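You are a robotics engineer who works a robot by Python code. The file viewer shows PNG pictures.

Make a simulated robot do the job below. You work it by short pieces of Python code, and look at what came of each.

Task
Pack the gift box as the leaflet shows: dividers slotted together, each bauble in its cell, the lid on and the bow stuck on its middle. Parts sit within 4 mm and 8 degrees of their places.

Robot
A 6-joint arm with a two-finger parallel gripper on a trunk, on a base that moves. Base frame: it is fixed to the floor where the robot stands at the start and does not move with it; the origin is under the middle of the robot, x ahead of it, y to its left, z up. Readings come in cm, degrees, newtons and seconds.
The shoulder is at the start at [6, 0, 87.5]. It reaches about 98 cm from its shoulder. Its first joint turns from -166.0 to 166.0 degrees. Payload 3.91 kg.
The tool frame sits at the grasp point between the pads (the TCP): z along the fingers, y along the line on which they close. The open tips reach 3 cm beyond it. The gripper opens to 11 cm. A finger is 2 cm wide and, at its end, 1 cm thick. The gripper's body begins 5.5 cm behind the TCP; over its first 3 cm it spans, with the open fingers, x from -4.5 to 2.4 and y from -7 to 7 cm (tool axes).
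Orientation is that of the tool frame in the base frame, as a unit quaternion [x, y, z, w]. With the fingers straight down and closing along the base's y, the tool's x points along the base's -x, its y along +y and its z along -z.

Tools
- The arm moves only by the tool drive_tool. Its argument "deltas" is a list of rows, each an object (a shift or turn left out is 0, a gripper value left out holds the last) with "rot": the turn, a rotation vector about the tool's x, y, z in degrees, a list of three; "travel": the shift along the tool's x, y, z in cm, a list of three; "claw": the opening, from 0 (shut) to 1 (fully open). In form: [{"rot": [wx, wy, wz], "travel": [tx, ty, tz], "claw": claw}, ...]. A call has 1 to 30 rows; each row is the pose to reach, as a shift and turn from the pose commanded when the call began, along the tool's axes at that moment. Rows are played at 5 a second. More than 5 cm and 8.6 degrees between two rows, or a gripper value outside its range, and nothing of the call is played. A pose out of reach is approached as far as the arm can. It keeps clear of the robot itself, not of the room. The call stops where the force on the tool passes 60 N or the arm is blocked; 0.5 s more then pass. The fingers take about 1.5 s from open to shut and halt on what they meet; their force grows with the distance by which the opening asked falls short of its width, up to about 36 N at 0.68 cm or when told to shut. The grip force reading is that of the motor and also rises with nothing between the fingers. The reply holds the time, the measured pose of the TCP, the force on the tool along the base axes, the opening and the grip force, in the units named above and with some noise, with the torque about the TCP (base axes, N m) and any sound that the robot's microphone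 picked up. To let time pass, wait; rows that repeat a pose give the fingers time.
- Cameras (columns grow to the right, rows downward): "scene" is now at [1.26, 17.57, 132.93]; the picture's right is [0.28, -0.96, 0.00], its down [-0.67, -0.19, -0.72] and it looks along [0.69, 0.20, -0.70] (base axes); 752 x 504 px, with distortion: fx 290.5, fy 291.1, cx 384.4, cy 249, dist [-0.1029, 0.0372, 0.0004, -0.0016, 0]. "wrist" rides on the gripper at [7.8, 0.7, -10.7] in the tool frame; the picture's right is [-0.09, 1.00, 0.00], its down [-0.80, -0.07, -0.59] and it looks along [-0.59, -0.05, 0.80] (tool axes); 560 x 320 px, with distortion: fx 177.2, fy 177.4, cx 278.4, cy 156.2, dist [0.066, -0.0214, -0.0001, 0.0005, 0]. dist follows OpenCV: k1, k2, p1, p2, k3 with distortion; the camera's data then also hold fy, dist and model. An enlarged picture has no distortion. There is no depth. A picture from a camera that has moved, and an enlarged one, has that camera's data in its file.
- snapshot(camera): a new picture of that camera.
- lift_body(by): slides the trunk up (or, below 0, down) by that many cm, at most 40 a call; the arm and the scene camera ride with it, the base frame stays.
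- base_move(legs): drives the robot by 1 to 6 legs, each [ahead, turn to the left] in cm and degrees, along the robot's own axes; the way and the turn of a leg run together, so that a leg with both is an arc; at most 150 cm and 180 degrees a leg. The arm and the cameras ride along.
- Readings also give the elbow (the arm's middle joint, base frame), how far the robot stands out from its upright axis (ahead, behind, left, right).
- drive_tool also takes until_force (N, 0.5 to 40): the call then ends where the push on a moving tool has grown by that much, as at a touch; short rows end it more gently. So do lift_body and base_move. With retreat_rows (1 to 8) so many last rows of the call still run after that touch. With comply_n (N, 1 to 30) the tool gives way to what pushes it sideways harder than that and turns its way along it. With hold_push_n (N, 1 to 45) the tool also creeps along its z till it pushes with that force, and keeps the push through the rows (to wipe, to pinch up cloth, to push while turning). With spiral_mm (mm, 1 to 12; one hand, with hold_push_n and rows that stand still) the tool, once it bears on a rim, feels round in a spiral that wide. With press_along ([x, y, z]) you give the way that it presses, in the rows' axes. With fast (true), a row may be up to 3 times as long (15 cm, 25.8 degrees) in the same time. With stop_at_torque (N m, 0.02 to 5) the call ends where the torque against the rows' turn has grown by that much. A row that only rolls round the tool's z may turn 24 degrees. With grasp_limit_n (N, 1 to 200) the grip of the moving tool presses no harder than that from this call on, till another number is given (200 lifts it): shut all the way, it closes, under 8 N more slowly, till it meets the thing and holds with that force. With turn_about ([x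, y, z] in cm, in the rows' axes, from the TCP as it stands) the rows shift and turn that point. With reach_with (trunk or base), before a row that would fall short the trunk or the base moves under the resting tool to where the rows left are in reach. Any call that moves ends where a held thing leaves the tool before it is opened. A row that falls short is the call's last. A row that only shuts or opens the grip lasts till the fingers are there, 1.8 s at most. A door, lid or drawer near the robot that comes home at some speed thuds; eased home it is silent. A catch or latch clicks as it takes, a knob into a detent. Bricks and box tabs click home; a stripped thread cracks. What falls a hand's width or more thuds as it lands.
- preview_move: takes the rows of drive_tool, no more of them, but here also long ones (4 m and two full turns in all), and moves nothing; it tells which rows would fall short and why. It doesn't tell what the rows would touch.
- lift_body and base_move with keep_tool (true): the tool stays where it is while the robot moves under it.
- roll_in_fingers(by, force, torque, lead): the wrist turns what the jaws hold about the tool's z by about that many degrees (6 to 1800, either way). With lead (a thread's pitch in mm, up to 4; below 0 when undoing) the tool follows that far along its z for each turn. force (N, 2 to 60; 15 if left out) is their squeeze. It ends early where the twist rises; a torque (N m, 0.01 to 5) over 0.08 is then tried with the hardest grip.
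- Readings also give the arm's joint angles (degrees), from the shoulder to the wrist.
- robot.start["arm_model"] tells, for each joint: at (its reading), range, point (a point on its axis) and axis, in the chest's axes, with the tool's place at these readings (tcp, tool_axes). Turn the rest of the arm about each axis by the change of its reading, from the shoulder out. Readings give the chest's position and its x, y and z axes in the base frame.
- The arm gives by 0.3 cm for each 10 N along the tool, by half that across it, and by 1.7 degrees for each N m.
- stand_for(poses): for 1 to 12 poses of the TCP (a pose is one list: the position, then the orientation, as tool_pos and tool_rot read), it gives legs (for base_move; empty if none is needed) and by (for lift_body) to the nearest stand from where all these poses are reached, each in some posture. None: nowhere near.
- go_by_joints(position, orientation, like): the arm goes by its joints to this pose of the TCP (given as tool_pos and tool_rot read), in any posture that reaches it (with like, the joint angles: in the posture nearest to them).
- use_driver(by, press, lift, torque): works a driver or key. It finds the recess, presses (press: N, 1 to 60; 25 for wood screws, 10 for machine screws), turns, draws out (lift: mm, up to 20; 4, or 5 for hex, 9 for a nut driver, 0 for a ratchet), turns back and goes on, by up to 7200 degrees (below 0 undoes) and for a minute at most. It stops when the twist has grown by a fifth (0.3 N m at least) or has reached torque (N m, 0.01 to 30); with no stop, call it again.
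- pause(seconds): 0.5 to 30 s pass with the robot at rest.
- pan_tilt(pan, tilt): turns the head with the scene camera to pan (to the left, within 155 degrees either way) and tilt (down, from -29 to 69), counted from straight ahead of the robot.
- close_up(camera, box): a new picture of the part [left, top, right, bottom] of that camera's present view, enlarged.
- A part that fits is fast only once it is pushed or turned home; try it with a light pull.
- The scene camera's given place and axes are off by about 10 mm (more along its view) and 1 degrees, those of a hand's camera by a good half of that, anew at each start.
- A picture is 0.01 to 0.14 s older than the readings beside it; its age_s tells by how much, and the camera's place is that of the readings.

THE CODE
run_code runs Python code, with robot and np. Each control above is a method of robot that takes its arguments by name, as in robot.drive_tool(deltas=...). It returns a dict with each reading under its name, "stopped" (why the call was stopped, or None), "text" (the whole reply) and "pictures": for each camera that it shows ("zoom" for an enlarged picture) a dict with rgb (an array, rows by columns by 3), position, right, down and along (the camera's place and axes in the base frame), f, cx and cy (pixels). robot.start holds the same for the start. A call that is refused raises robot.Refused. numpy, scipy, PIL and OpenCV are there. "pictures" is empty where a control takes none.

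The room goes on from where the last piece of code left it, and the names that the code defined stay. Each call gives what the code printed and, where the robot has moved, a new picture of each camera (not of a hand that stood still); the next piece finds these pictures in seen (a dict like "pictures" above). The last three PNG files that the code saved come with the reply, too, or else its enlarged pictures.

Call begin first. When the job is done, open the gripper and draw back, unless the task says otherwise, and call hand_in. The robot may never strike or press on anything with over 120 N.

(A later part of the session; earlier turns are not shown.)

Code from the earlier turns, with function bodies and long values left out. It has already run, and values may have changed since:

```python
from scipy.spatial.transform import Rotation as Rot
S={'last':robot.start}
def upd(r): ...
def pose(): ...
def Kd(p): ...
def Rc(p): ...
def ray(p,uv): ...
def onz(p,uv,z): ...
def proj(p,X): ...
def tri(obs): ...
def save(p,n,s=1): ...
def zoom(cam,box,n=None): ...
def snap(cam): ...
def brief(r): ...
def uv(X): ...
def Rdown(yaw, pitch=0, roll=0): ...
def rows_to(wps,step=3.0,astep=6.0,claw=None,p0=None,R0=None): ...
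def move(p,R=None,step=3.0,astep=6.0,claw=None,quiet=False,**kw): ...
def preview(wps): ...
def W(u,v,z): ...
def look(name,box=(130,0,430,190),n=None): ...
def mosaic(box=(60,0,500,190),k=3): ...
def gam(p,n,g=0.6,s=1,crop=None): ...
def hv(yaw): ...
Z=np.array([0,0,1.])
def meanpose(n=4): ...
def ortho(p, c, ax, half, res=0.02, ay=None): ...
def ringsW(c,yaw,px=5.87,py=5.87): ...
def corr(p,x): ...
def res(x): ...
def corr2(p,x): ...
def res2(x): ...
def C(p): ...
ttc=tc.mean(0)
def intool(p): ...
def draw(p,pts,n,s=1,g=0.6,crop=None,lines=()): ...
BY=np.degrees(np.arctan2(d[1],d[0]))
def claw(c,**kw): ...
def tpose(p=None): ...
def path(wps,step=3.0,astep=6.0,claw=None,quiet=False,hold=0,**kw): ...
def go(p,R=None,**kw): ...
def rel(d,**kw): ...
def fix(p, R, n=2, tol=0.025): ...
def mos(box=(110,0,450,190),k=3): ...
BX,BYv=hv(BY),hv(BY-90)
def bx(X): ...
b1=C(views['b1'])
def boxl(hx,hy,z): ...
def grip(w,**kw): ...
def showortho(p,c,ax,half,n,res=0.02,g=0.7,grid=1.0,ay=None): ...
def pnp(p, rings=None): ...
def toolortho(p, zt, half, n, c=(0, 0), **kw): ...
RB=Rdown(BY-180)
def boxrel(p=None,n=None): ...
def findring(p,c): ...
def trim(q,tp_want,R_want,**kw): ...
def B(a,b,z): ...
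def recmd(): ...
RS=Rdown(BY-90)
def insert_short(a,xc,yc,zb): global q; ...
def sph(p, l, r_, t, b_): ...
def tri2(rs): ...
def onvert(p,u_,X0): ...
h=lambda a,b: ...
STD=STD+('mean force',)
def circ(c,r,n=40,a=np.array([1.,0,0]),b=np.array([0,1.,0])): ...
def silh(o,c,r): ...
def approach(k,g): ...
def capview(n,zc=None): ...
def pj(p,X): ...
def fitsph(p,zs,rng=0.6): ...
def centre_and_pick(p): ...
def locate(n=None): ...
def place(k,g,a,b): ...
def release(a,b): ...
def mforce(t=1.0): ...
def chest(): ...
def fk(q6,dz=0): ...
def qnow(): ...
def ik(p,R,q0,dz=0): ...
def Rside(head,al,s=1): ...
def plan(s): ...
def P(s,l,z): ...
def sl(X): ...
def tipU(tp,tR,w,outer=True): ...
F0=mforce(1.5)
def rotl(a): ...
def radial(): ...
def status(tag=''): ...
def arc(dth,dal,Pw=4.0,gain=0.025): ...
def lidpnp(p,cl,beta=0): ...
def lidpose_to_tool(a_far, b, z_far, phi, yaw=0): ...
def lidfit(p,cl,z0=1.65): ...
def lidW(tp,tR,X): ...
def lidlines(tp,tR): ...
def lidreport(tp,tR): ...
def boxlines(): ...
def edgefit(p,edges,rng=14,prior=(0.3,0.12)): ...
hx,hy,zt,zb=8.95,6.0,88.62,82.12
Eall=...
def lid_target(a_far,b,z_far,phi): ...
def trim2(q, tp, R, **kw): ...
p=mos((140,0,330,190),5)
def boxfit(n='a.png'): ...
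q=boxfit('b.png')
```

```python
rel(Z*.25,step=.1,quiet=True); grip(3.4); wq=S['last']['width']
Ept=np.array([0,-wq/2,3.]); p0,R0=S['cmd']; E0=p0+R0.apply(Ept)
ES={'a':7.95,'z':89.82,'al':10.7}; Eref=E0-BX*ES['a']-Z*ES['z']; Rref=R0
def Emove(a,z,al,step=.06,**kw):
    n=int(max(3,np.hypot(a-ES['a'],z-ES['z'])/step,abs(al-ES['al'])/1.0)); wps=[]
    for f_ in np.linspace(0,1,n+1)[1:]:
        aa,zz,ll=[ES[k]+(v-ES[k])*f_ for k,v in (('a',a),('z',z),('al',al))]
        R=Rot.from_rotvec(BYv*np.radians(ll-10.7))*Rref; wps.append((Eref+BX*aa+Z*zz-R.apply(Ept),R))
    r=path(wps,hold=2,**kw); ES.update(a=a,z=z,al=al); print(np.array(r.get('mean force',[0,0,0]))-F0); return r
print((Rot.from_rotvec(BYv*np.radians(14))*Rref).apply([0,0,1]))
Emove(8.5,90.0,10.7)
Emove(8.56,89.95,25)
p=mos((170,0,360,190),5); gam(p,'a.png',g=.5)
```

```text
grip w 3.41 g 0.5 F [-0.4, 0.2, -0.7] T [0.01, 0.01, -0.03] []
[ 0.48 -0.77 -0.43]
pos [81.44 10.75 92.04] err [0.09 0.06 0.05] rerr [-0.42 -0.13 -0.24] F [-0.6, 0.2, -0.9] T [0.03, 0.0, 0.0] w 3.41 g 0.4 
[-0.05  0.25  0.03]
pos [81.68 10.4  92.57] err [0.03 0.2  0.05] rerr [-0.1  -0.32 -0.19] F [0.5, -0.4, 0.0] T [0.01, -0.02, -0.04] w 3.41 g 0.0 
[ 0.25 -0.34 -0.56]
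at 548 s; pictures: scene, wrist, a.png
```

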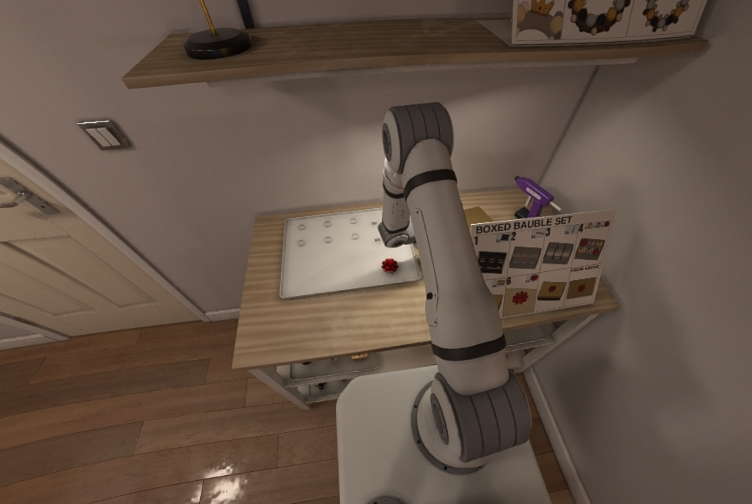

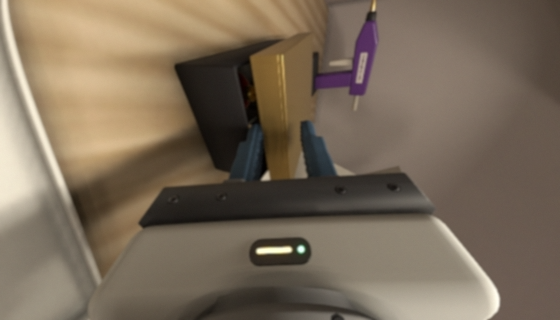

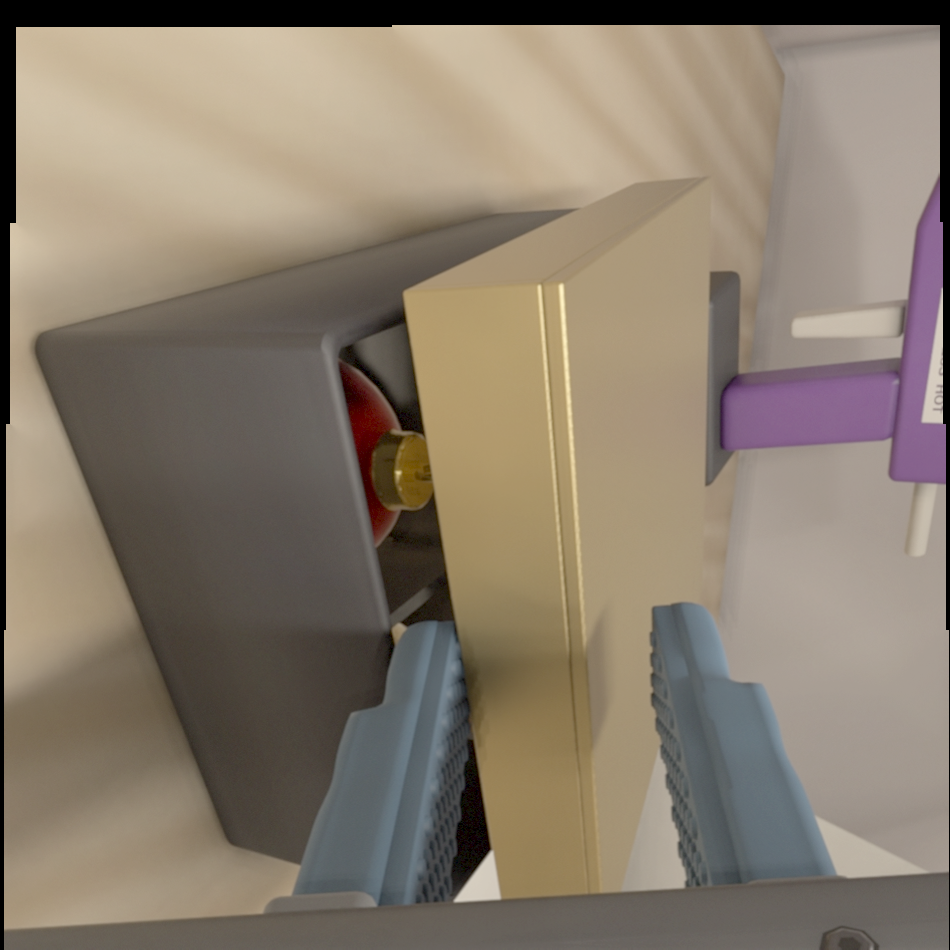

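```python
r=Emove(8.85,89.35,25,until_force=2.2)
if not r['stopped']: r=Emove(9.1,88.6,25,until_force=2.2)
p=mos((170,0,360,190),5); gam(p,'a.png',g=.5)
```

```text
>> ["stopped in row 7: the force on the tool changed by as much as was asked; the commanded pose now lies on the row's line, as far along as the tool got"]
pos [81.54 10.36 92.19] err [0. 0. 0.] rerr [0. 0. 0.] F [-0.7, 0.8, 1.8] T [-0.03, 0.0, 0.0] w 3.37 g 0.2 STOP
[0.06 0.05 0.08]
at 550 s; pictures: scene, wrist, a.png
```

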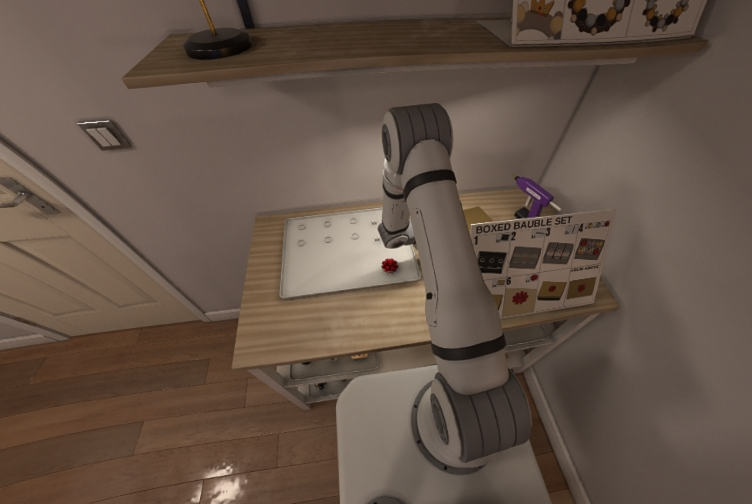

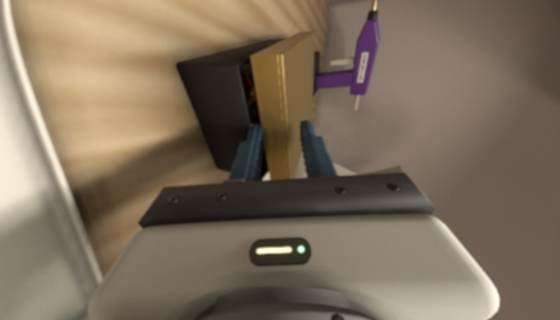

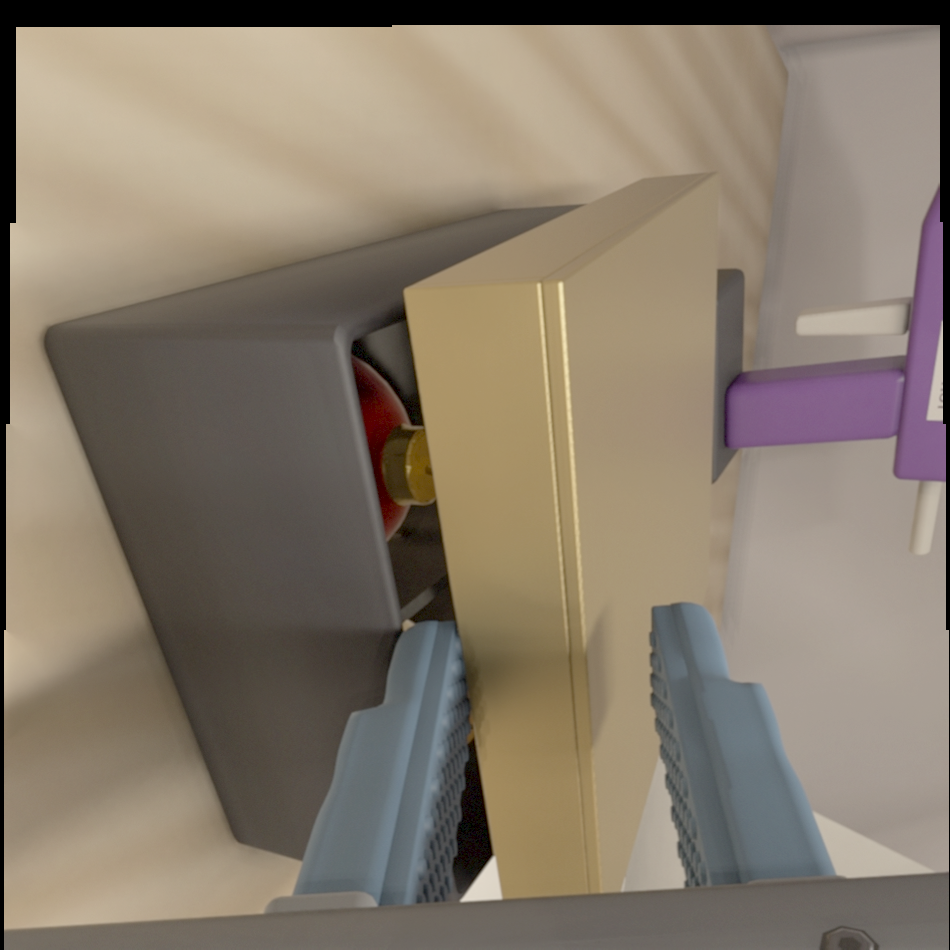

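```python
def boxfit2(p,n=None):
    Es=Eall[:1]+[(B(-hx+.05,hy,zb),B(-hx+.05,hy,86.2))]+Eall[3:4]+[(B(hx-.07,-hy+.07,zb),B(hx-.07,-hy+.07,83.5))]
    q=edgefit(corr(p,np.array([0.1,.2,.2,.4,0,0])),Es,rng=25,prior=(1,.3))
    if n: draw(q,[],n,g=.55,lines=[list(e) for e in Eall]+[[B(hx,hy,zb),B(hx,hy,zt),B(hx,-hy,zt)]])
    return q
q=boxfit2(p,'a.png')
w=3.4
for nm,X in (('pad edge',[0,-w/2,3]),('outer corner',[0,-w/2-1,3])): print(nm,'fit',bx(q['tp']+q['tR'].apply(X)),'reading',bx(p['tp']+p['tR'].apply(X)))
t,R=lidpnp(p,{'NLb':(404,291),'NLt':(564,281),'FLt':(717,173),'FLb':(645,179)},15)
print('near bottom edge',bx(q['tp']+q['tR'].apply(t)))
```

```text
edges 100 med px 0.24 dx [ 0.07 -0.05  0.24  0.26  0.09  0.12]
pad edge fit [ 8.2   0.05 89.38] reading [ 8.6   0.28 89.37]
outer corner fit [ 8.63  0.05 88.48] reading [ 9.03  0.28 88.47]
lid in tool: origin [-0.07 -1.59  2.36] rot [-15.09  -0.28  -0.53] rms 1.42
near bottom edge [ 8.74 -0.03 89.76]
at 550 s; pictures: a.png
```

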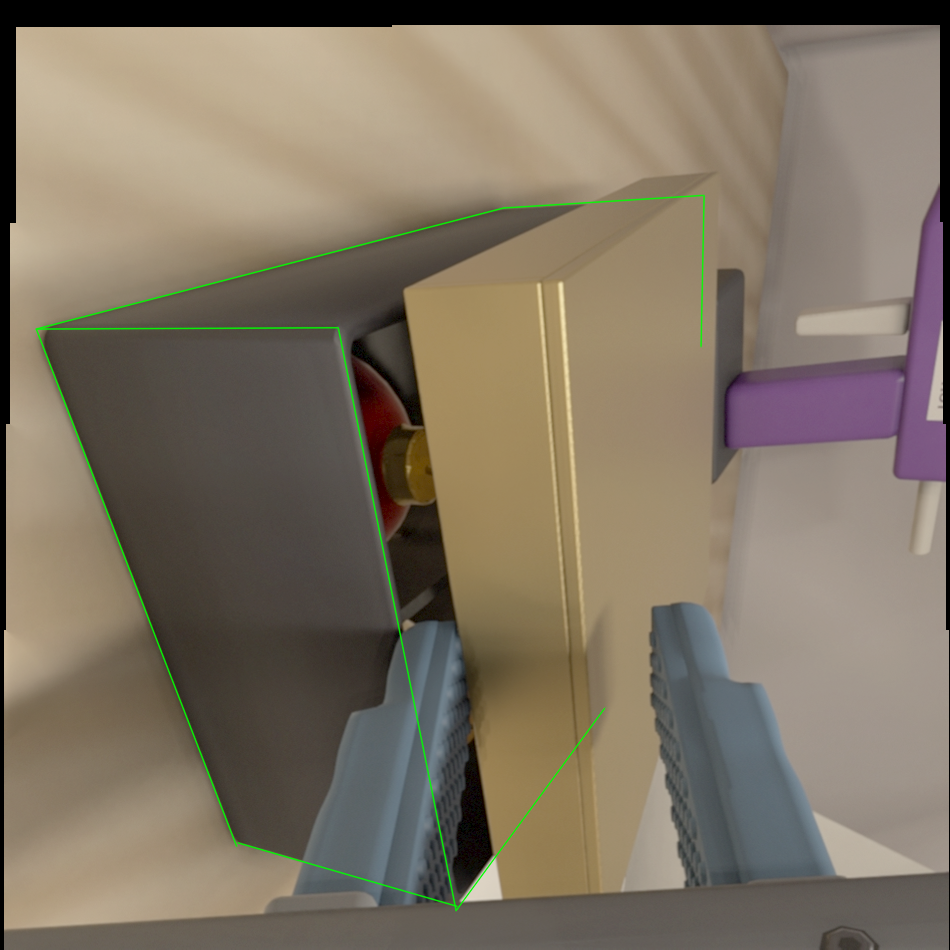

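```python
rel(Z*.12,hold=1,quiet=True)
rel(BX*.32,step=.05,hold=1)
r=rel(BX*.17-Z*.55,step=.05,until_force=2.2,hold=2)
p=mos((170,0,360,190),5); q=boxfit2(p); gam(p,'a.png',g=.5)
for nm,X in (('pad edge',[0,-w/2,3]),): print(nm,'fit',bx(q['tp']+q['tR'].apply(X)),'reading',bx(p['tp']+p['tR'].apply(X)))
```

```text
pos [81.54 10.63 92.36] err [0.17 0.01 0.04] rerr [-0.02 -0.01 -0.01] F [-1.1, -0.3, 0.2] T [0.01, -0.03, 0.02] w 3.36 g 0.2 
pos [81.42 10.82 91.79] err [0.14 0.05 0.02] rerr [ 0.03  0.   -0.05] F [-0.3, -0.3, -0.6] T [-0.01, -0.02, 0.02] w 3.36 g 0.0 
edges 98 med px 0.46 dx [-0.19  0.    0.22  0.15  0.65  0.44]
pad edge fit [ 8.74  0.14 88.92] reading [ 9.06  0.42 88.97]
at 555 s; pictures: scene, wrist, a.png
```

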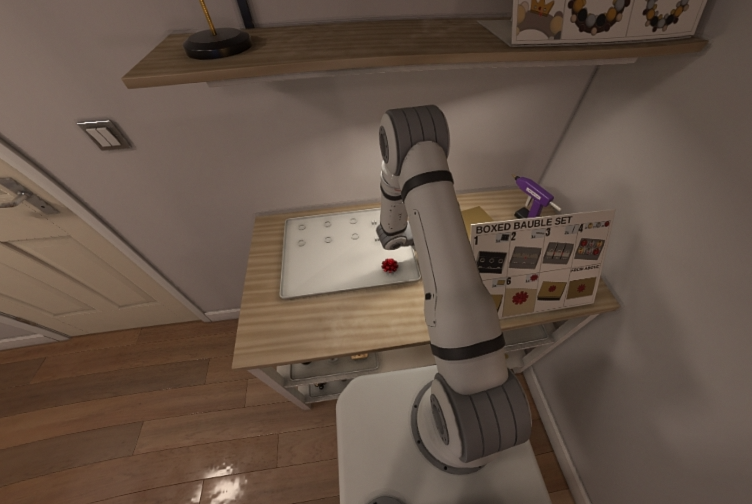

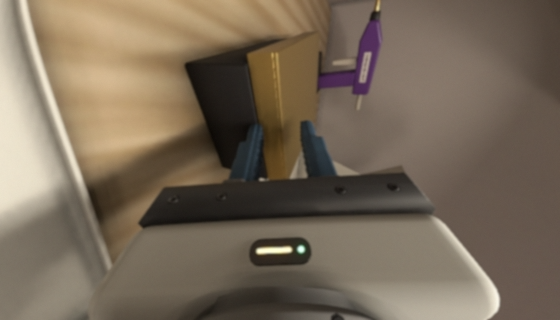

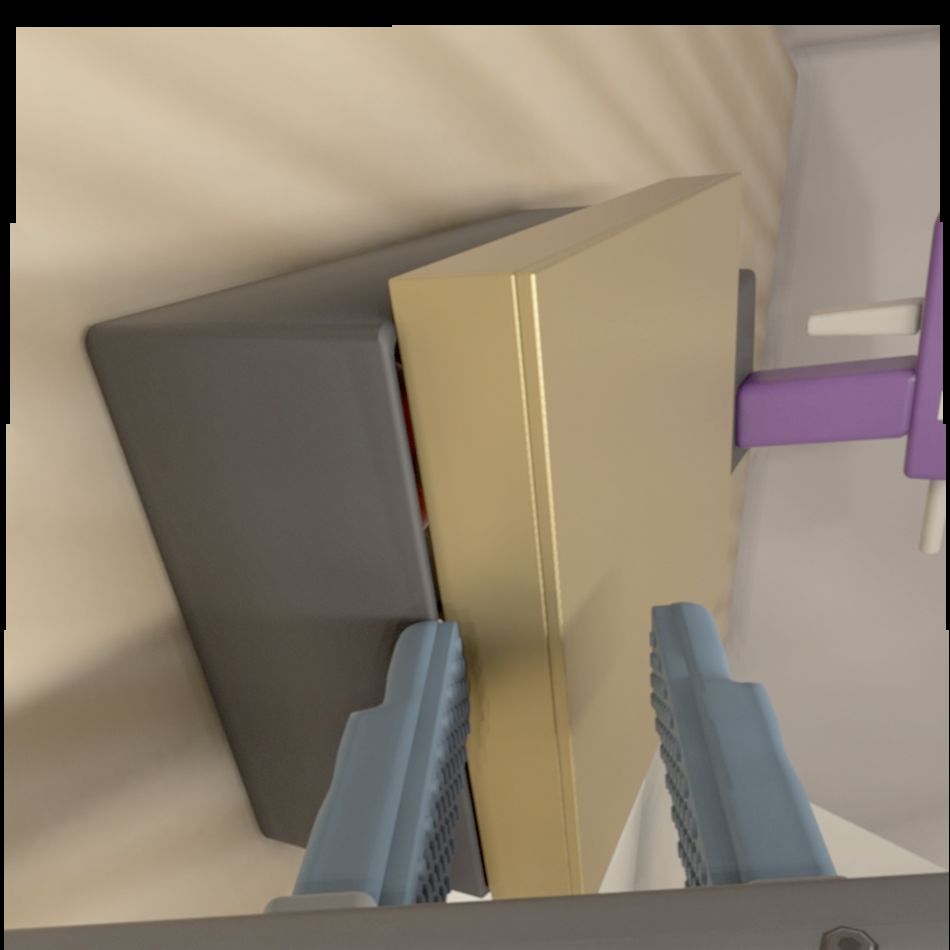

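```python
rel(BX*1.0,step=.2,quiet=True); rel(BX*3.0+Z*.5,step=.6,hold=2)
p1=mos((170,0,360,190),5); gam(p1,'a.png',g=.5)
rel(BX*1.0+Z*8,step=1.5)
go(B(15,-4,101),Rside(BY-180,50),step=1.5,astep=4,hold=2)
p2=mos((170,0,400,190),4); gam(p2,'b.png',g=.5)
```

```text
pos [79.25 14.16 92.37] err [0.11 0.01 0.1 ] rerr [ 0.03 -0.02 -0.02] F [0.3, -0.3, -0.4] T [-0.02, -0.02, -0.02] w 3.36 g 0.0 
pos [ 78.7   15.14 100.33] err [0.09 0.15 0.06] rerr [0.09 0.1  0.01] F [-0.1, -0.1, -0.5] T [-0.02, -0.02, -0.01] w 3.36 g 0.1 
pos [ 75.7   11.92 101.25] err [0.15 0.12 0.25] rerr [ 0.1   0.28 -0.17] F [0.0, 0.4, -0.4] T [0.0, 0.01, 0.01] w 3.36 g 0.1
at 562 s; pictures: scene, wrist, a.png, b.png
```

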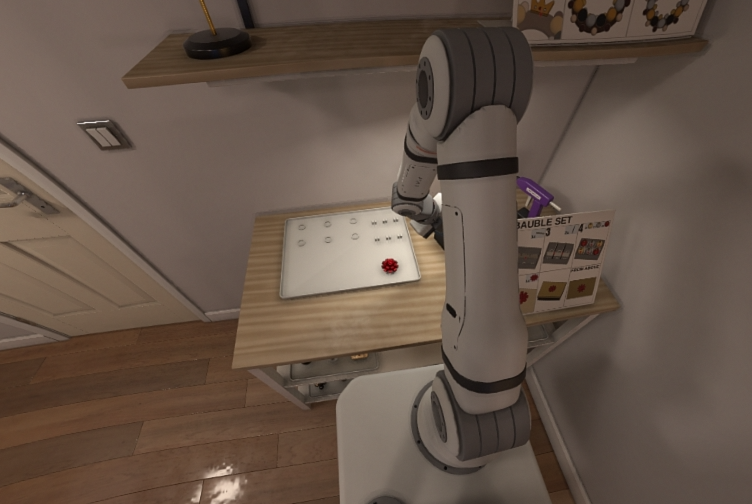

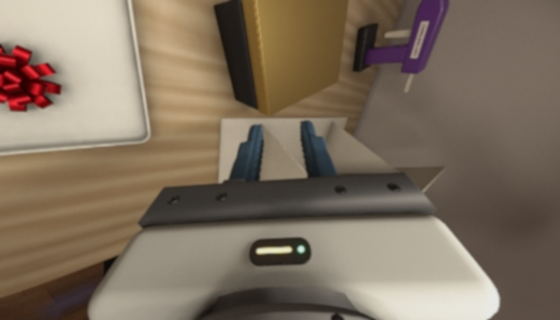

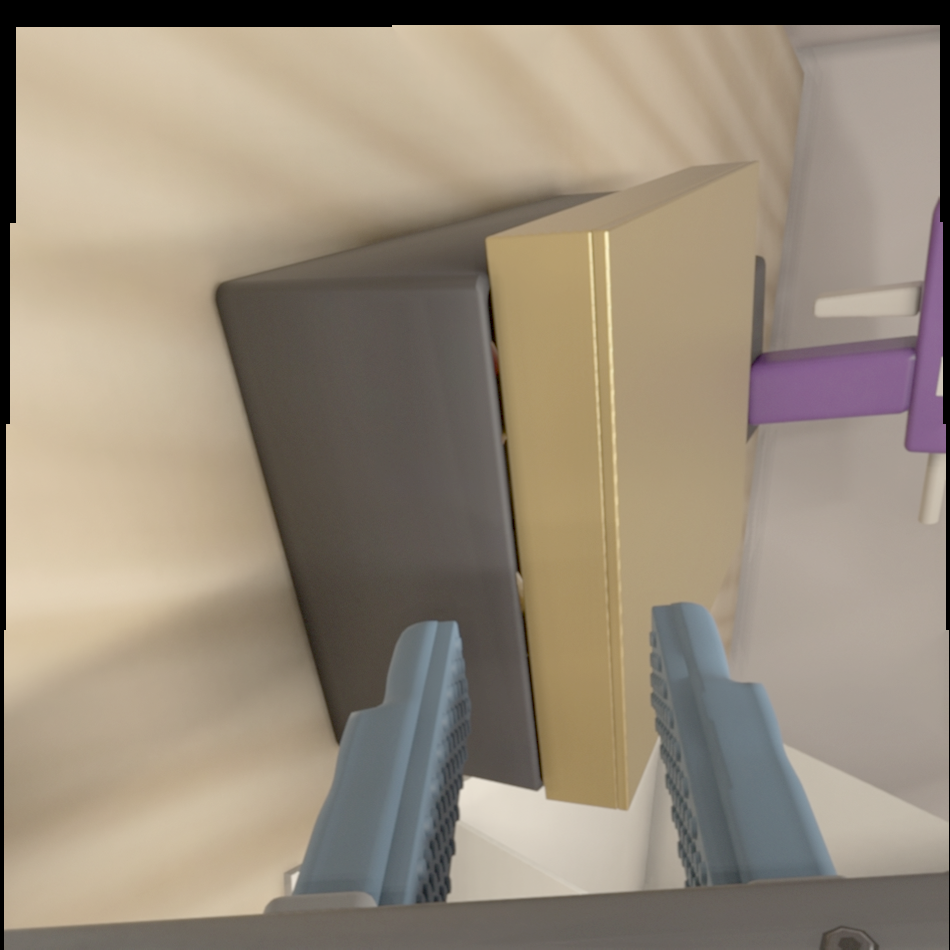

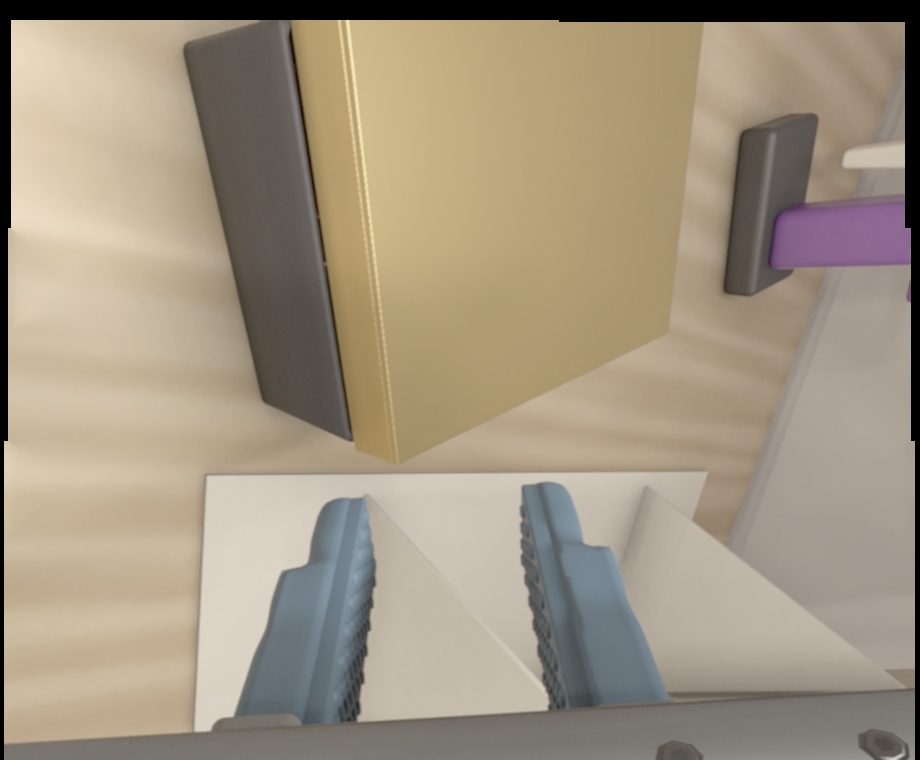

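```python
for k,o in {'lid NRb':[(p1,(546,799)),(p2,(356,449))],'lid NRt':[(p1,(627,810)),(p2,(400,463))],'box NRt':[(p1,(543,788)),(p2,(354,440))],'box NRb':[(p1,(338,743)),(p2,(263,402))],'box NLb':[(p1,(217,288)),(p2,(185,46))]}.items():
    X,e=tri(o); print(k,bx(X),e)
Es=Eall[:1]+[(B(-hx+.05,hy,zb),B(-hx+.05,hy,86.2)),(B(hx,hy,zb),B(hx,-1,zb)),(B(hx-.07,-hy+.07,86.5),B(hx-.07,-hy+.07,zt))]
q=edgefit(corr(p1,np.array([0.1,.1,.2,.3,0,0])),Es,rng=25,prior=(1,.3))
t,R=lidpnp(p1,{'NLb':(486,239),'NLt':(610,231),'NRb':(546,799),'NRt':(627,810),'FLt':(758,162),'FLb':(692,168)},18)
TL,RL=t,R; lidreport(q['tp'],q['tR']); lidreport(p1['tp'],p1['tR'])
draw(q,[],'a.png',g=.55,lines=[list(e) for e in Eall]+[[B(hx,hy,zb),B(hx,hy,zt),B(hx,-hy,zt)]]+lidlines(q['tp'],q['tR']))
```

```text
lid NRb [ 8.98 -6.16 88.75] [0.0, 0.0]
lid NRt [ 8.59 -6.22 90.92] [0.02, 0.02]
box NRt [ 8.96 -5.82 88.68] [0.01, 0.01]
box NRb [ 9.15 -5.8  82.04] [0.07, 0.07]
box NLb [ 9.1   6.1  82.15] [0.03, 0.03]
edges 99 med px 0.29 dx [-0.08  0.01  0.25  0.09  0.21  0.14]
lid in tool: origin [-0.01 -0.7   7.1 ] rot [-18.62  -0.69  -0.34] rms 0.88
  inner far L [-9.89  6.02 86.52]
  inner far R [-9.75 -6.28 86.57]
  inner near L [ 8.19  6.25 88.56]
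  inner near R [ 8.34 -6.05 88.61]
  inner far L [-9.57  6.15 86.48]
  inner far R [-9.35 -6.15 86.57]
  inner near L [ 8.5   6.48 88.62]
  inner near R [ 8.72 -5.82 88.7 ]
at 562 s; pictures: a.png
```

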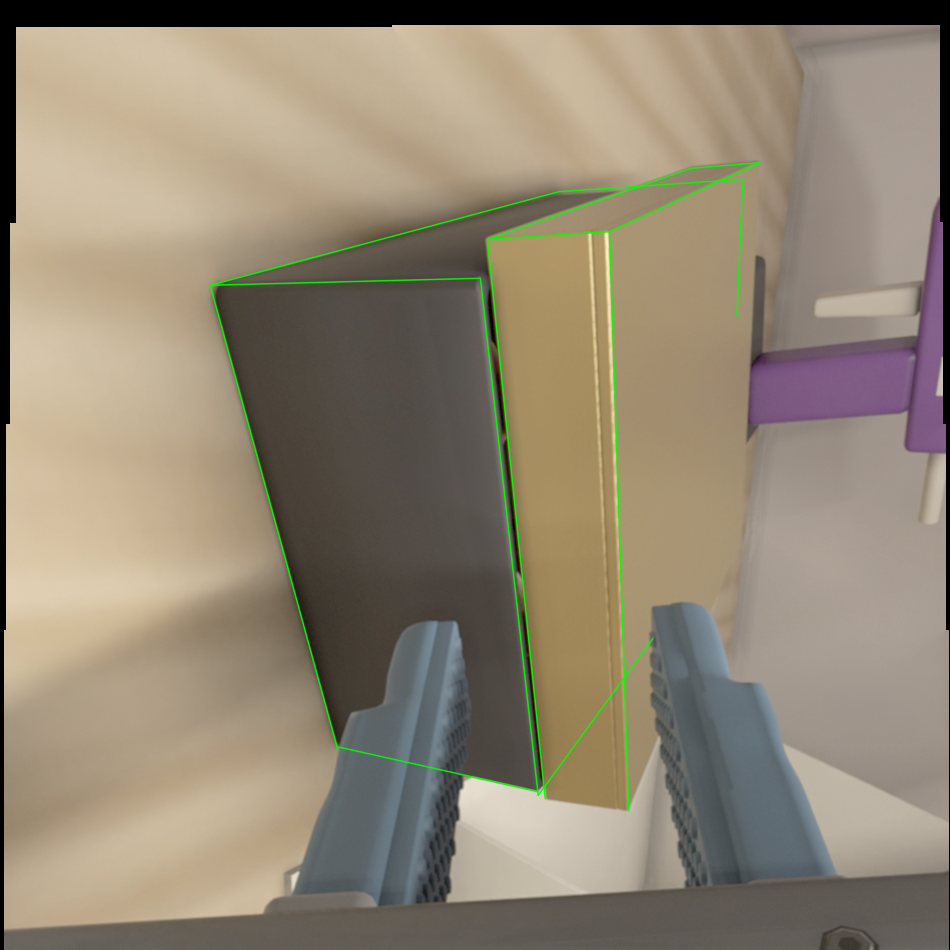

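```python
print('gun base',[uv(onz(b1,u_,z_)) for u_,z_ in (((262,322),82.1),((105,170),82.1))])
X,e=tri([(p1,(816,308)),(p2,(845,158))]); print('trigger',uv(X),bx(X),e)
X,e=tri([(p1,(750,392)),(p2,(773,240))]); print('handle foot',uv(X),bx(X),e)
go(W(80,14,102),Rside(BY-180,50),hold=1)
pg=W(82,12,102); qg,e=ik(pg,RB,np.array([-10,36,104,0,40,80.])); q0=qnow(); print(q0,qg,e)
for t_ in np.linspace(0,1,6):
    a,b,pts=fk(q0+(qg-q0)*t_); print(uv(a),uv(a+b.apply(ttc)),uv(pts[4]),uv(pts[2]))
```

```text
gun base [array([ 93.98, -41.87,  82.1 ]), array([ 85.7 , -45.58,  82.1 ])]
trigger [ 93.   -43.93  87.85] [-26.79  -0.94  87.85] [0.08, 0.08]
handle foot [ 88.88 -45.01  84.69] [-26.45  -5.18  84.69] [0.04, 0.04]
pos [ 74.88  31.82 102.1 ] err [0.08 0.18 0.1 ] rerr [ 0.05  0.29 -0.19] F [0.4, 0.3, -0.5] T [-0.02, -0.02, 0.04] w 3.36 g 0.1 
[-25.3  36.7 108.7 127.4 -53.3  45. ] [ -8.15  34.11 103.81  -0.02  42.08  77.98] 1.0918628590923076e-07
[ 80.01  13.97 102.17] [ 85.52  23.36 111.4 ] [ 75.77  26.37 117.93] [ 53.8   16.39 146.24]
[ 88.94  16.09 103.71] [ 88.57  25.42 114.49] [ 77.38  23.72 118.82] [ 54.17  14.81 146.48]
[ 92.83  19.93 104.8 ] [ 88.5   27.33 116.2 ] [ 78.81  20.95 119.72] [ 54.44  13.22 146.72]
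[ 91.63  22.11 104.19] [ 86.2   27.54 116.21] [ 80.07  18.06 120.63] [ 54.6   11.64 146.96]
[ 87.15  19.72 102.52] [ 82.9   25.13 115.01] [ 81.14  15.08 121.56] [ 54.66  10.06 147.19]
[ 82.  12. 102.] [ 79.72  19.94 113.63] [ 82.01  12.01 122.5 ] [ 54.63   8.5  147.42]
at 564 s; pictures: scene, wrist
```

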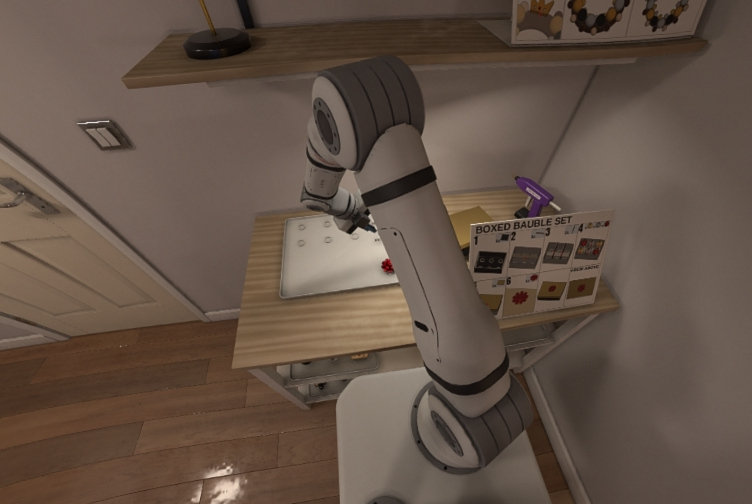

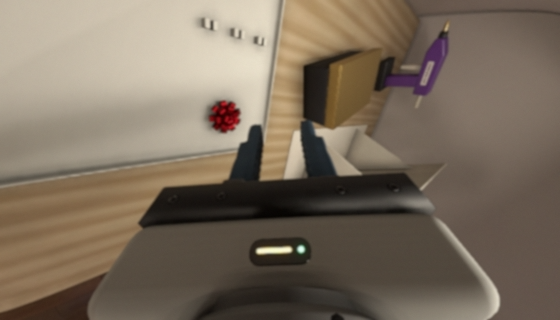

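```python
like=[qg[0],qg[1],0,qg[2],qg[3],qg[4],qg[5]]
r=upd(robot.go_by_joints(position=[float(x) for x in pg],orientation=[float(x) for x in RB.as_quat()],like=[float(x) for x in like])); print(r['joint angles'],r['stopped'])
S['cmd']=(pg,RB); grip(0)
path([(W(87,3,100),RS),(B(0,-1,99),RS)],astep=8,hold=2)
p3=mos((150,0,410,160),4); gam(p3,'a.png',g=.6)
go(B(-11.8,0,96),hold=2)
p4=mos((200,0,460,160),4); gam(p4,'b.png',g=.6)
```

```text
[-8.0, 33.9, 0.0, 104.2, 0.1, 41.7, 78.0] None
grip w 0.0 g 27.9 F [0.1, -0.1, 0.4] T [0.03, 0.03, -0.05] []
pos [86.07  0.89 98.9 ] err [-0.04  0.16 -0.1 ] rerr [-0.01 -0.07  0.24] F [0.6, 0.2, 0.1] T [0.0, 0.02, -0.02] w 0.0 g 27.5 
pos [93.38 -8.86 95.94] err [ 0.11 -0.15 -0.06] rerr [-0.09 -0.07  0.05] F [0.3, -0.8, -0.2] T [-0.04, -0.01, 0.01] w 0.0 g 28.3
at 575 s; pictures: scene, wrist, a.png, b.png
```

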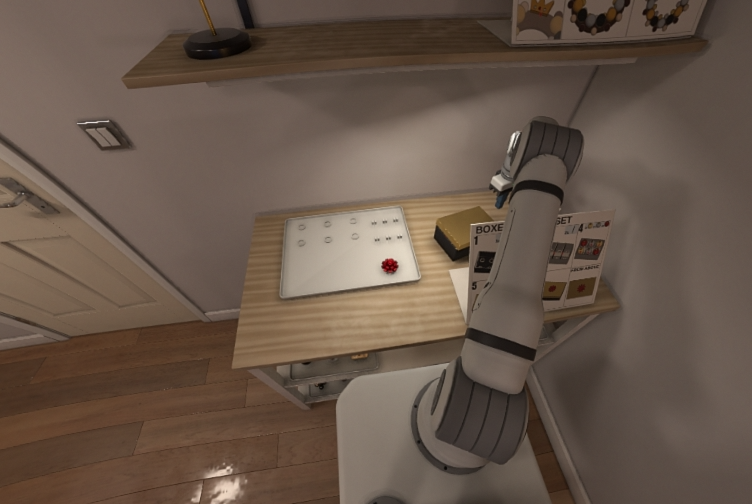

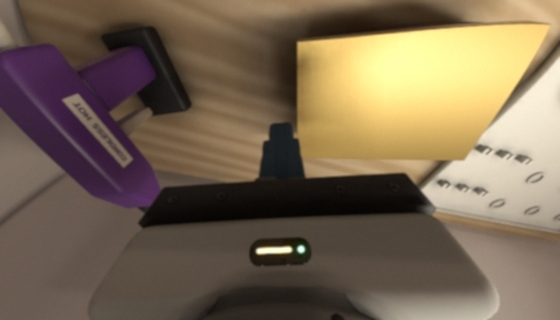

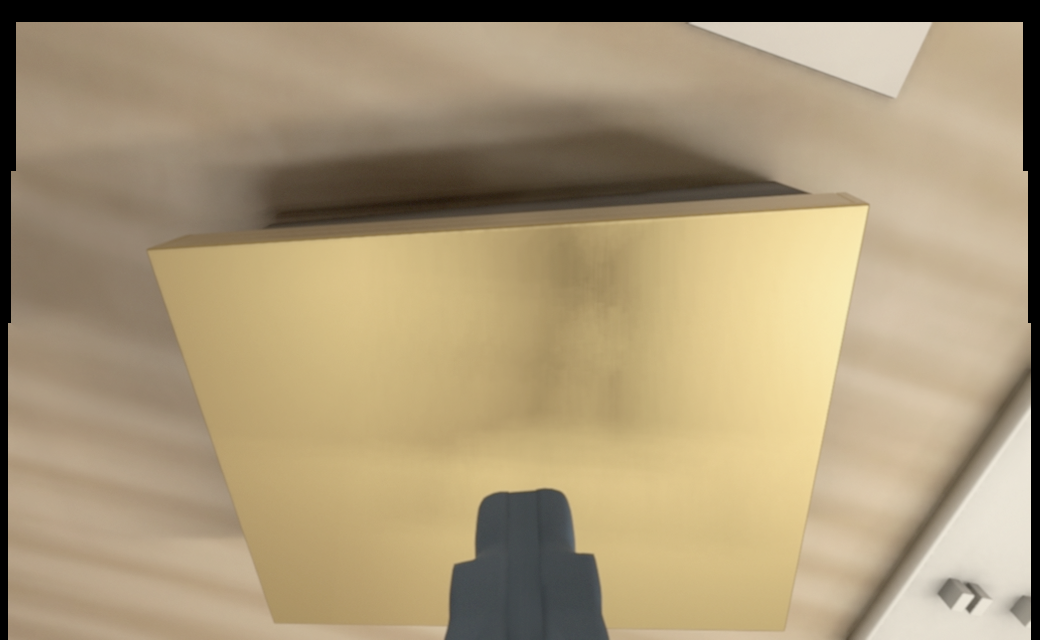

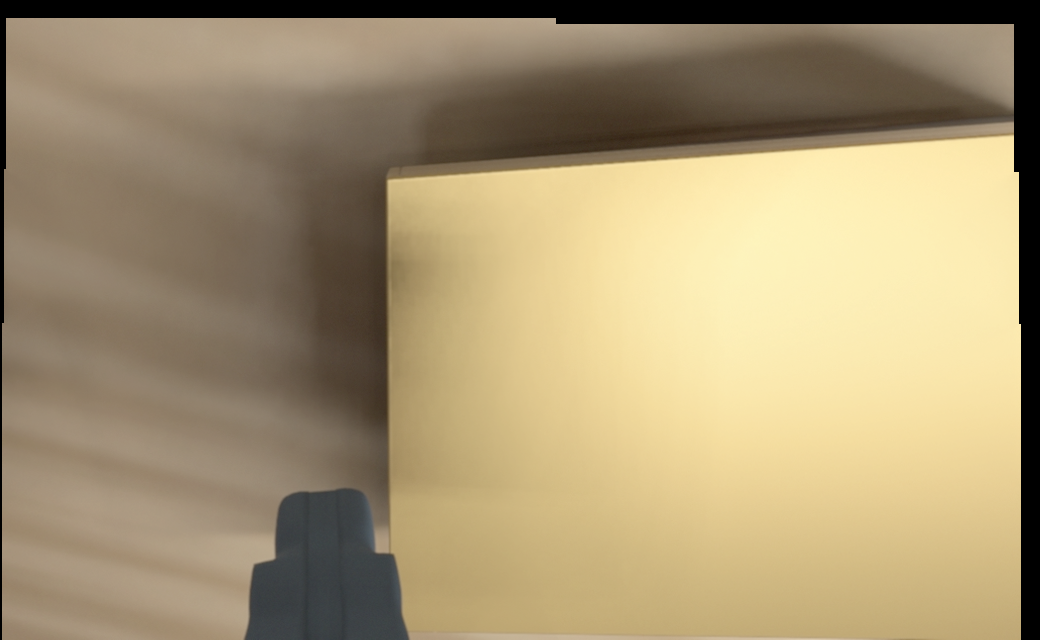

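```python
print(bx(onz(p4,(388,178),88.85)),bx(onz(p4,(391,540),88.85)),bx(onz(p3,(148,251),88.85)),bx(onz(p3,(274,623),88.85)),bx(onz(p3,(869,205),90.95)),bx(onz(p3,(786,631),90.95)))
r=go(B(-11.6,0.1,90.8),step=.6,until_force=3,hold=2)
F0=mforce(1.0)
def gold_area():
    im=snap('wrist')['rgb'].astype(float)[:170,300:]; return int(((im[...,0]>im[...,2]*1.75)&(im[...,0]>90)).sum())
pa=snap('wrist'); save(pa,'a.png',2)
rel(BX*.55,step=.08,quiet=True)
for i in range(8):
    rel(BX*.1,step=.025,quiet=True); F=mforce(.6)-F0; pb=snap('wrist')
    ch=np.abs(pb['rgb'][:170,440:].astype(float)-pa['rgb'][:170,440:]).mean(); pa=pb
    print(bx(tpose(pb)[0]),'F %.2f'%(F@BX),'change %.1f'%ch,[l for l in S['last']['text'].split('\n') if l.split(':')[0] not in STD])
    if ch>7 and i>0: break
save(pb,'b.png',2)
```

```text
[-10.05  -6.48  88.85] [-10.1    2.89  88.85] [-9.75 -6.36 88.85] [-9.88  6.48 88.85] [ 8.83 -6.31 90.95] [ 8.87  6.6  90.95]
pos [93.35 -8.53 90.58] err [ 0.1  -0.04 -0.22] rerr [-0.05 -0.14  0.07] F [-0.5, 0.5, -0.7] T [-0.01, 0.01, 0.02] w 0.0 g 27.8 
[-10.78   0.25  90.69] F -0.54 change 11.6 []
[-10.91   0.11  90.88] F -0.02 change 4.5 []
[-10.77   0.1   90.76] F -0.48 change 9.5 []
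at 585 s; pictures: scene, wrist, a.png, b.png
```

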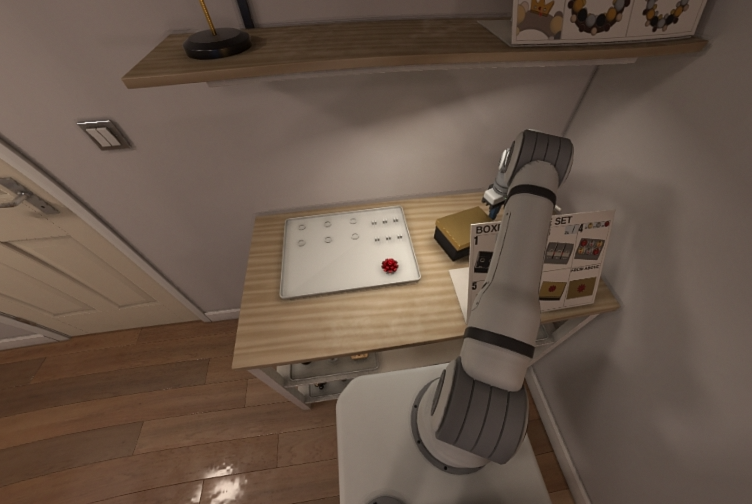

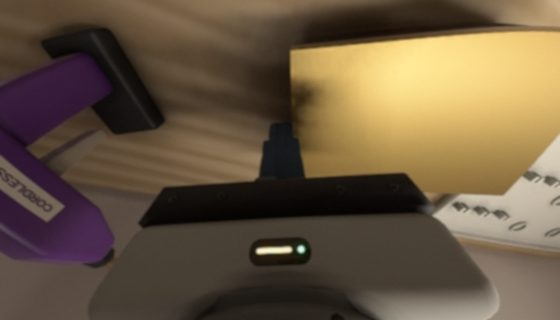

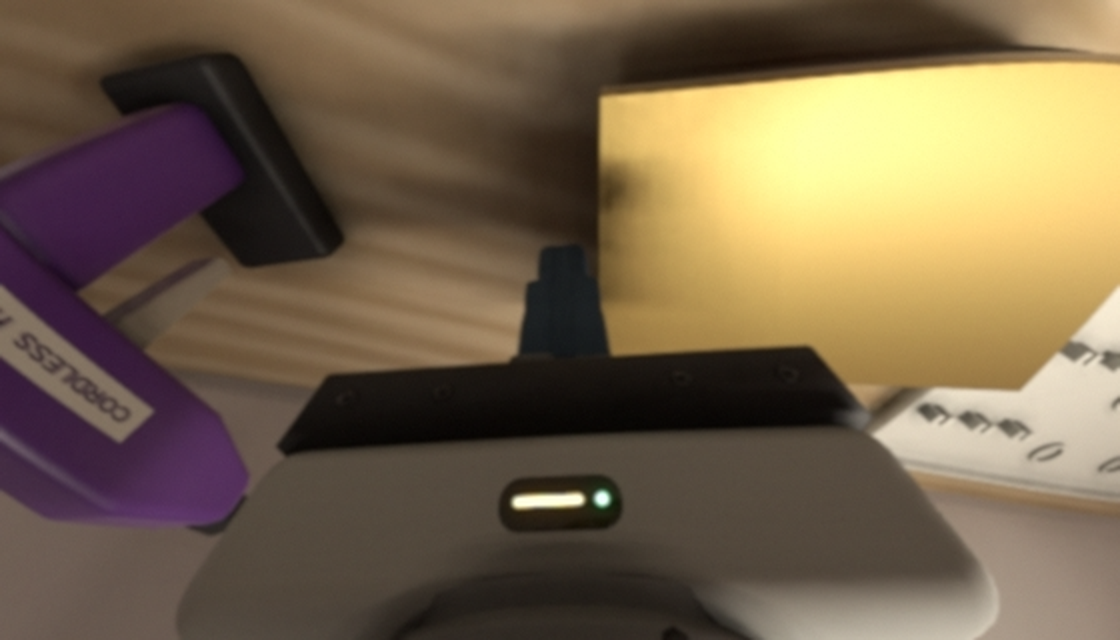

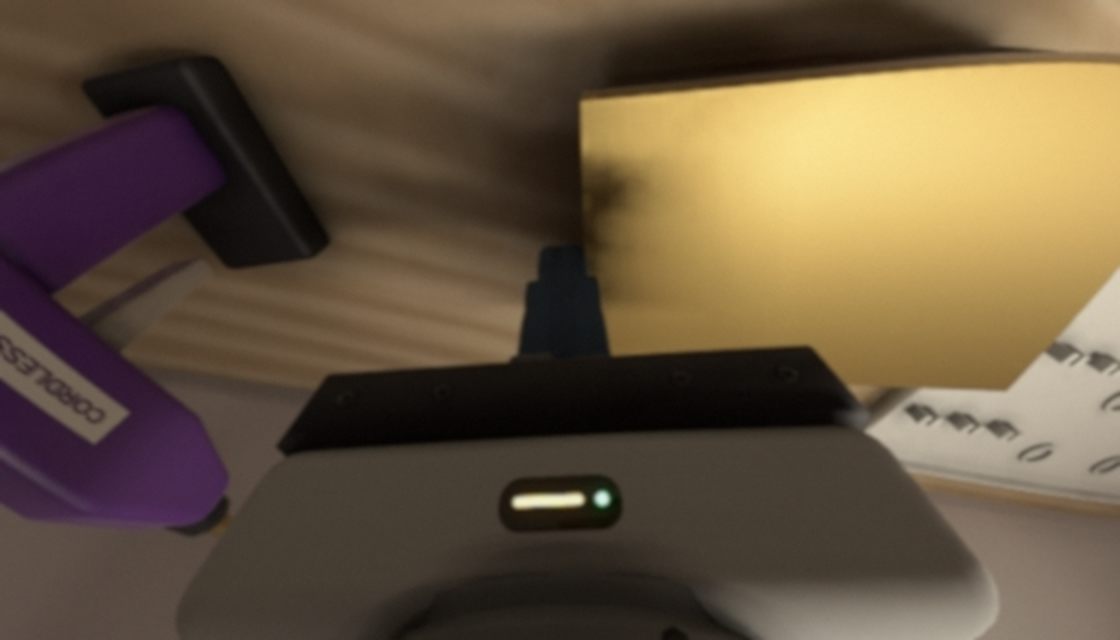

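```python
def nearedge():
    im=snap('wrist')['rgb'].astype(float); out=[]
    for row in (160,170,180):
        g=(im[row,440:,0]/np.maximum(im[row,440:,2],1))>1.5; out.append(440+int(np.argmin(g)))
    return np.mean(out)
e0=nearedge(); print(e0)
for i in range(9):
    rel(BX*.1,step=.025,quiet=True); F=mforce(.6)-F0; e1=nearedge()
    print(bx(tpose()[0]),'F %.2f'%(F@BX),'edge',e1,[l for l in S['last']['text'].split('\n') if l.split(':')[0] not in STD])
    if abs(e1-e0)>8 or F@BX<-3: break
z=zoom('scene',[425,195,505,270],'a.png')
```

```text
527.0
[-10.78   0.1   90.75] F -0.09 edge 527.0 []
[-10.58   0.12  90.73] F 0.18 edge 526.3333333333334 []
[-10.42   0.12  90.65] F 0.23 edge 526.6666666666666 []
[-10.39   0.2   90.79] F -0.38 edge 527.0 []
[-10.24   0.2   90.7 ] F -0.03 edge 488.3333333333333 []
at 593 s; pictures: scene, wrist, a.png
```

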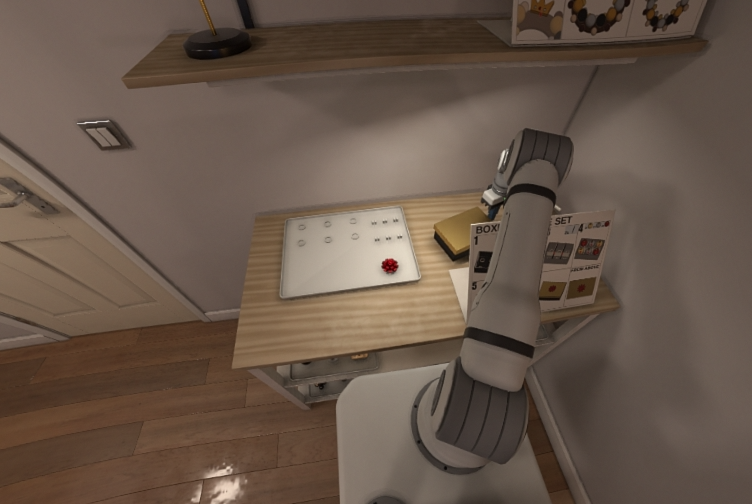

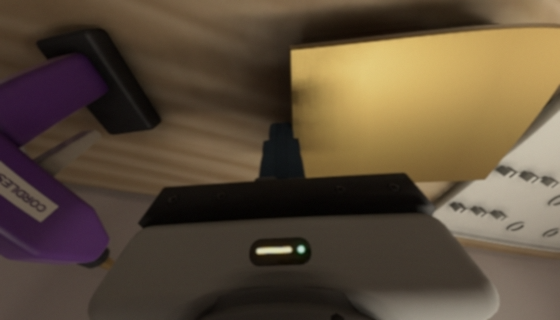

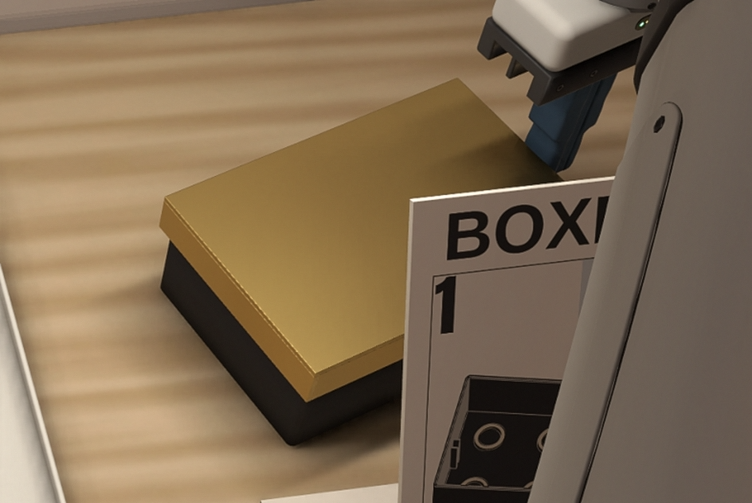

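```python
rel(-BX*1.0,step=.3,quiet=True); rel(Z*4,step=1.5,quiet=True)
for a in (-7.5,7.9,0.2):
    go(B(a,0.15,93.5),quiet=True); go(B(a,0.15,92.5),quiet=True,hold=1)
    r=go(B(a,0.15,91.3),step=.06,until_force=2,quiet=True); z1=tpose()[0][2]-3
    r=rel(Z*-.8,step=.05,until_force=10,quiet=True); z2=tpose()[0][2]-3
    print(a,'touch',round(z1,2),'pressed',round(z2,2),r['contact_force'])
    rel(Z*1.5,step=.5,quiet=True)
go(B(0,2,102),claw=1,hold=6)
p5=mos((150,0,410,160),4); showortho(p5,B(0,0,88.95),BX,(10.5,7.5),'a.png',res=0.02,g=.8)
go(B(0,0,102)-BX*0,RB,astep=8,hold=2); go(B(2,0,104),hold=2)
p6=mos((150,0,410,160),4); showortho(p6,B(0,0,88.95),BX,(10.5,7.5),'b.png',res=0.02,g=.8)
```

```text
>> ["stopped in row 13: the force on the tool changed by as much as was asked; the commanded pose now lies on the row's line, as far along as the tool got"]
  >> ["stopped in row 14: the force on the tool changed by as much as was asked; the commanded pose now lies on the row's line, as far along as the tool got"]
-7.5 touch 88.82 pressed 88.78 [-0.4, 1.1, 2.9]
  >> ["stopped in row 12: the force on the tool changed by as much as was asked; the commanded pose now lies on the row's line, as far along as the tool got"]
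  >> ["stopped in row 14: the force on the tool changed by as much as was asked; the commanded pose now lies on the row's line, as far along as the tool got"]
7.9 touch 88.87 pressed 88.84 [-1.0, -0.1, 3.9]
  >> ["stopped in row 10: the force on the tool changed by as much as was asked; the commanded pose now lies on the row's line, as far along as the tool got"]
  >> ["stopped in row 13: the force on the tool changed by as much as was asked; the commanded pose now lies on the row's line, as far along as the tool got"]
0.2 touch 88.79 pressed 88.9 [-0.5, -0.4, 3.4]
pos [ 88.84   2.24 101.92] err [ 0.19 -0.08 -0.08] rerr [ 0.04 -0.11 -0.05] F [-0.5, -0.3, 0.3] T [0.0, -0.01, -0.02] w 10.98 g 0.3 
pos [ 87.17   1.18 101.64] err [ 0.21 -0.08 -0.36] rerr [-0.01 -0.09  0.  ] F [-1.4, 0.6, -0.3] T [0.02, 0.03, -0.01] w 10.98 g 0.1 
pos [ 85.94   2.97 103.68] err [ 0.05  0.03 -0.32] rerr [ 0.05 -0.07  0.03] F [-0.2, 0.7, -0.2] T [0.02, -0.03, 0.01] w 10.98 g 0.1
at 627 s; pictures: scene, wrist, a.png, b.png
```

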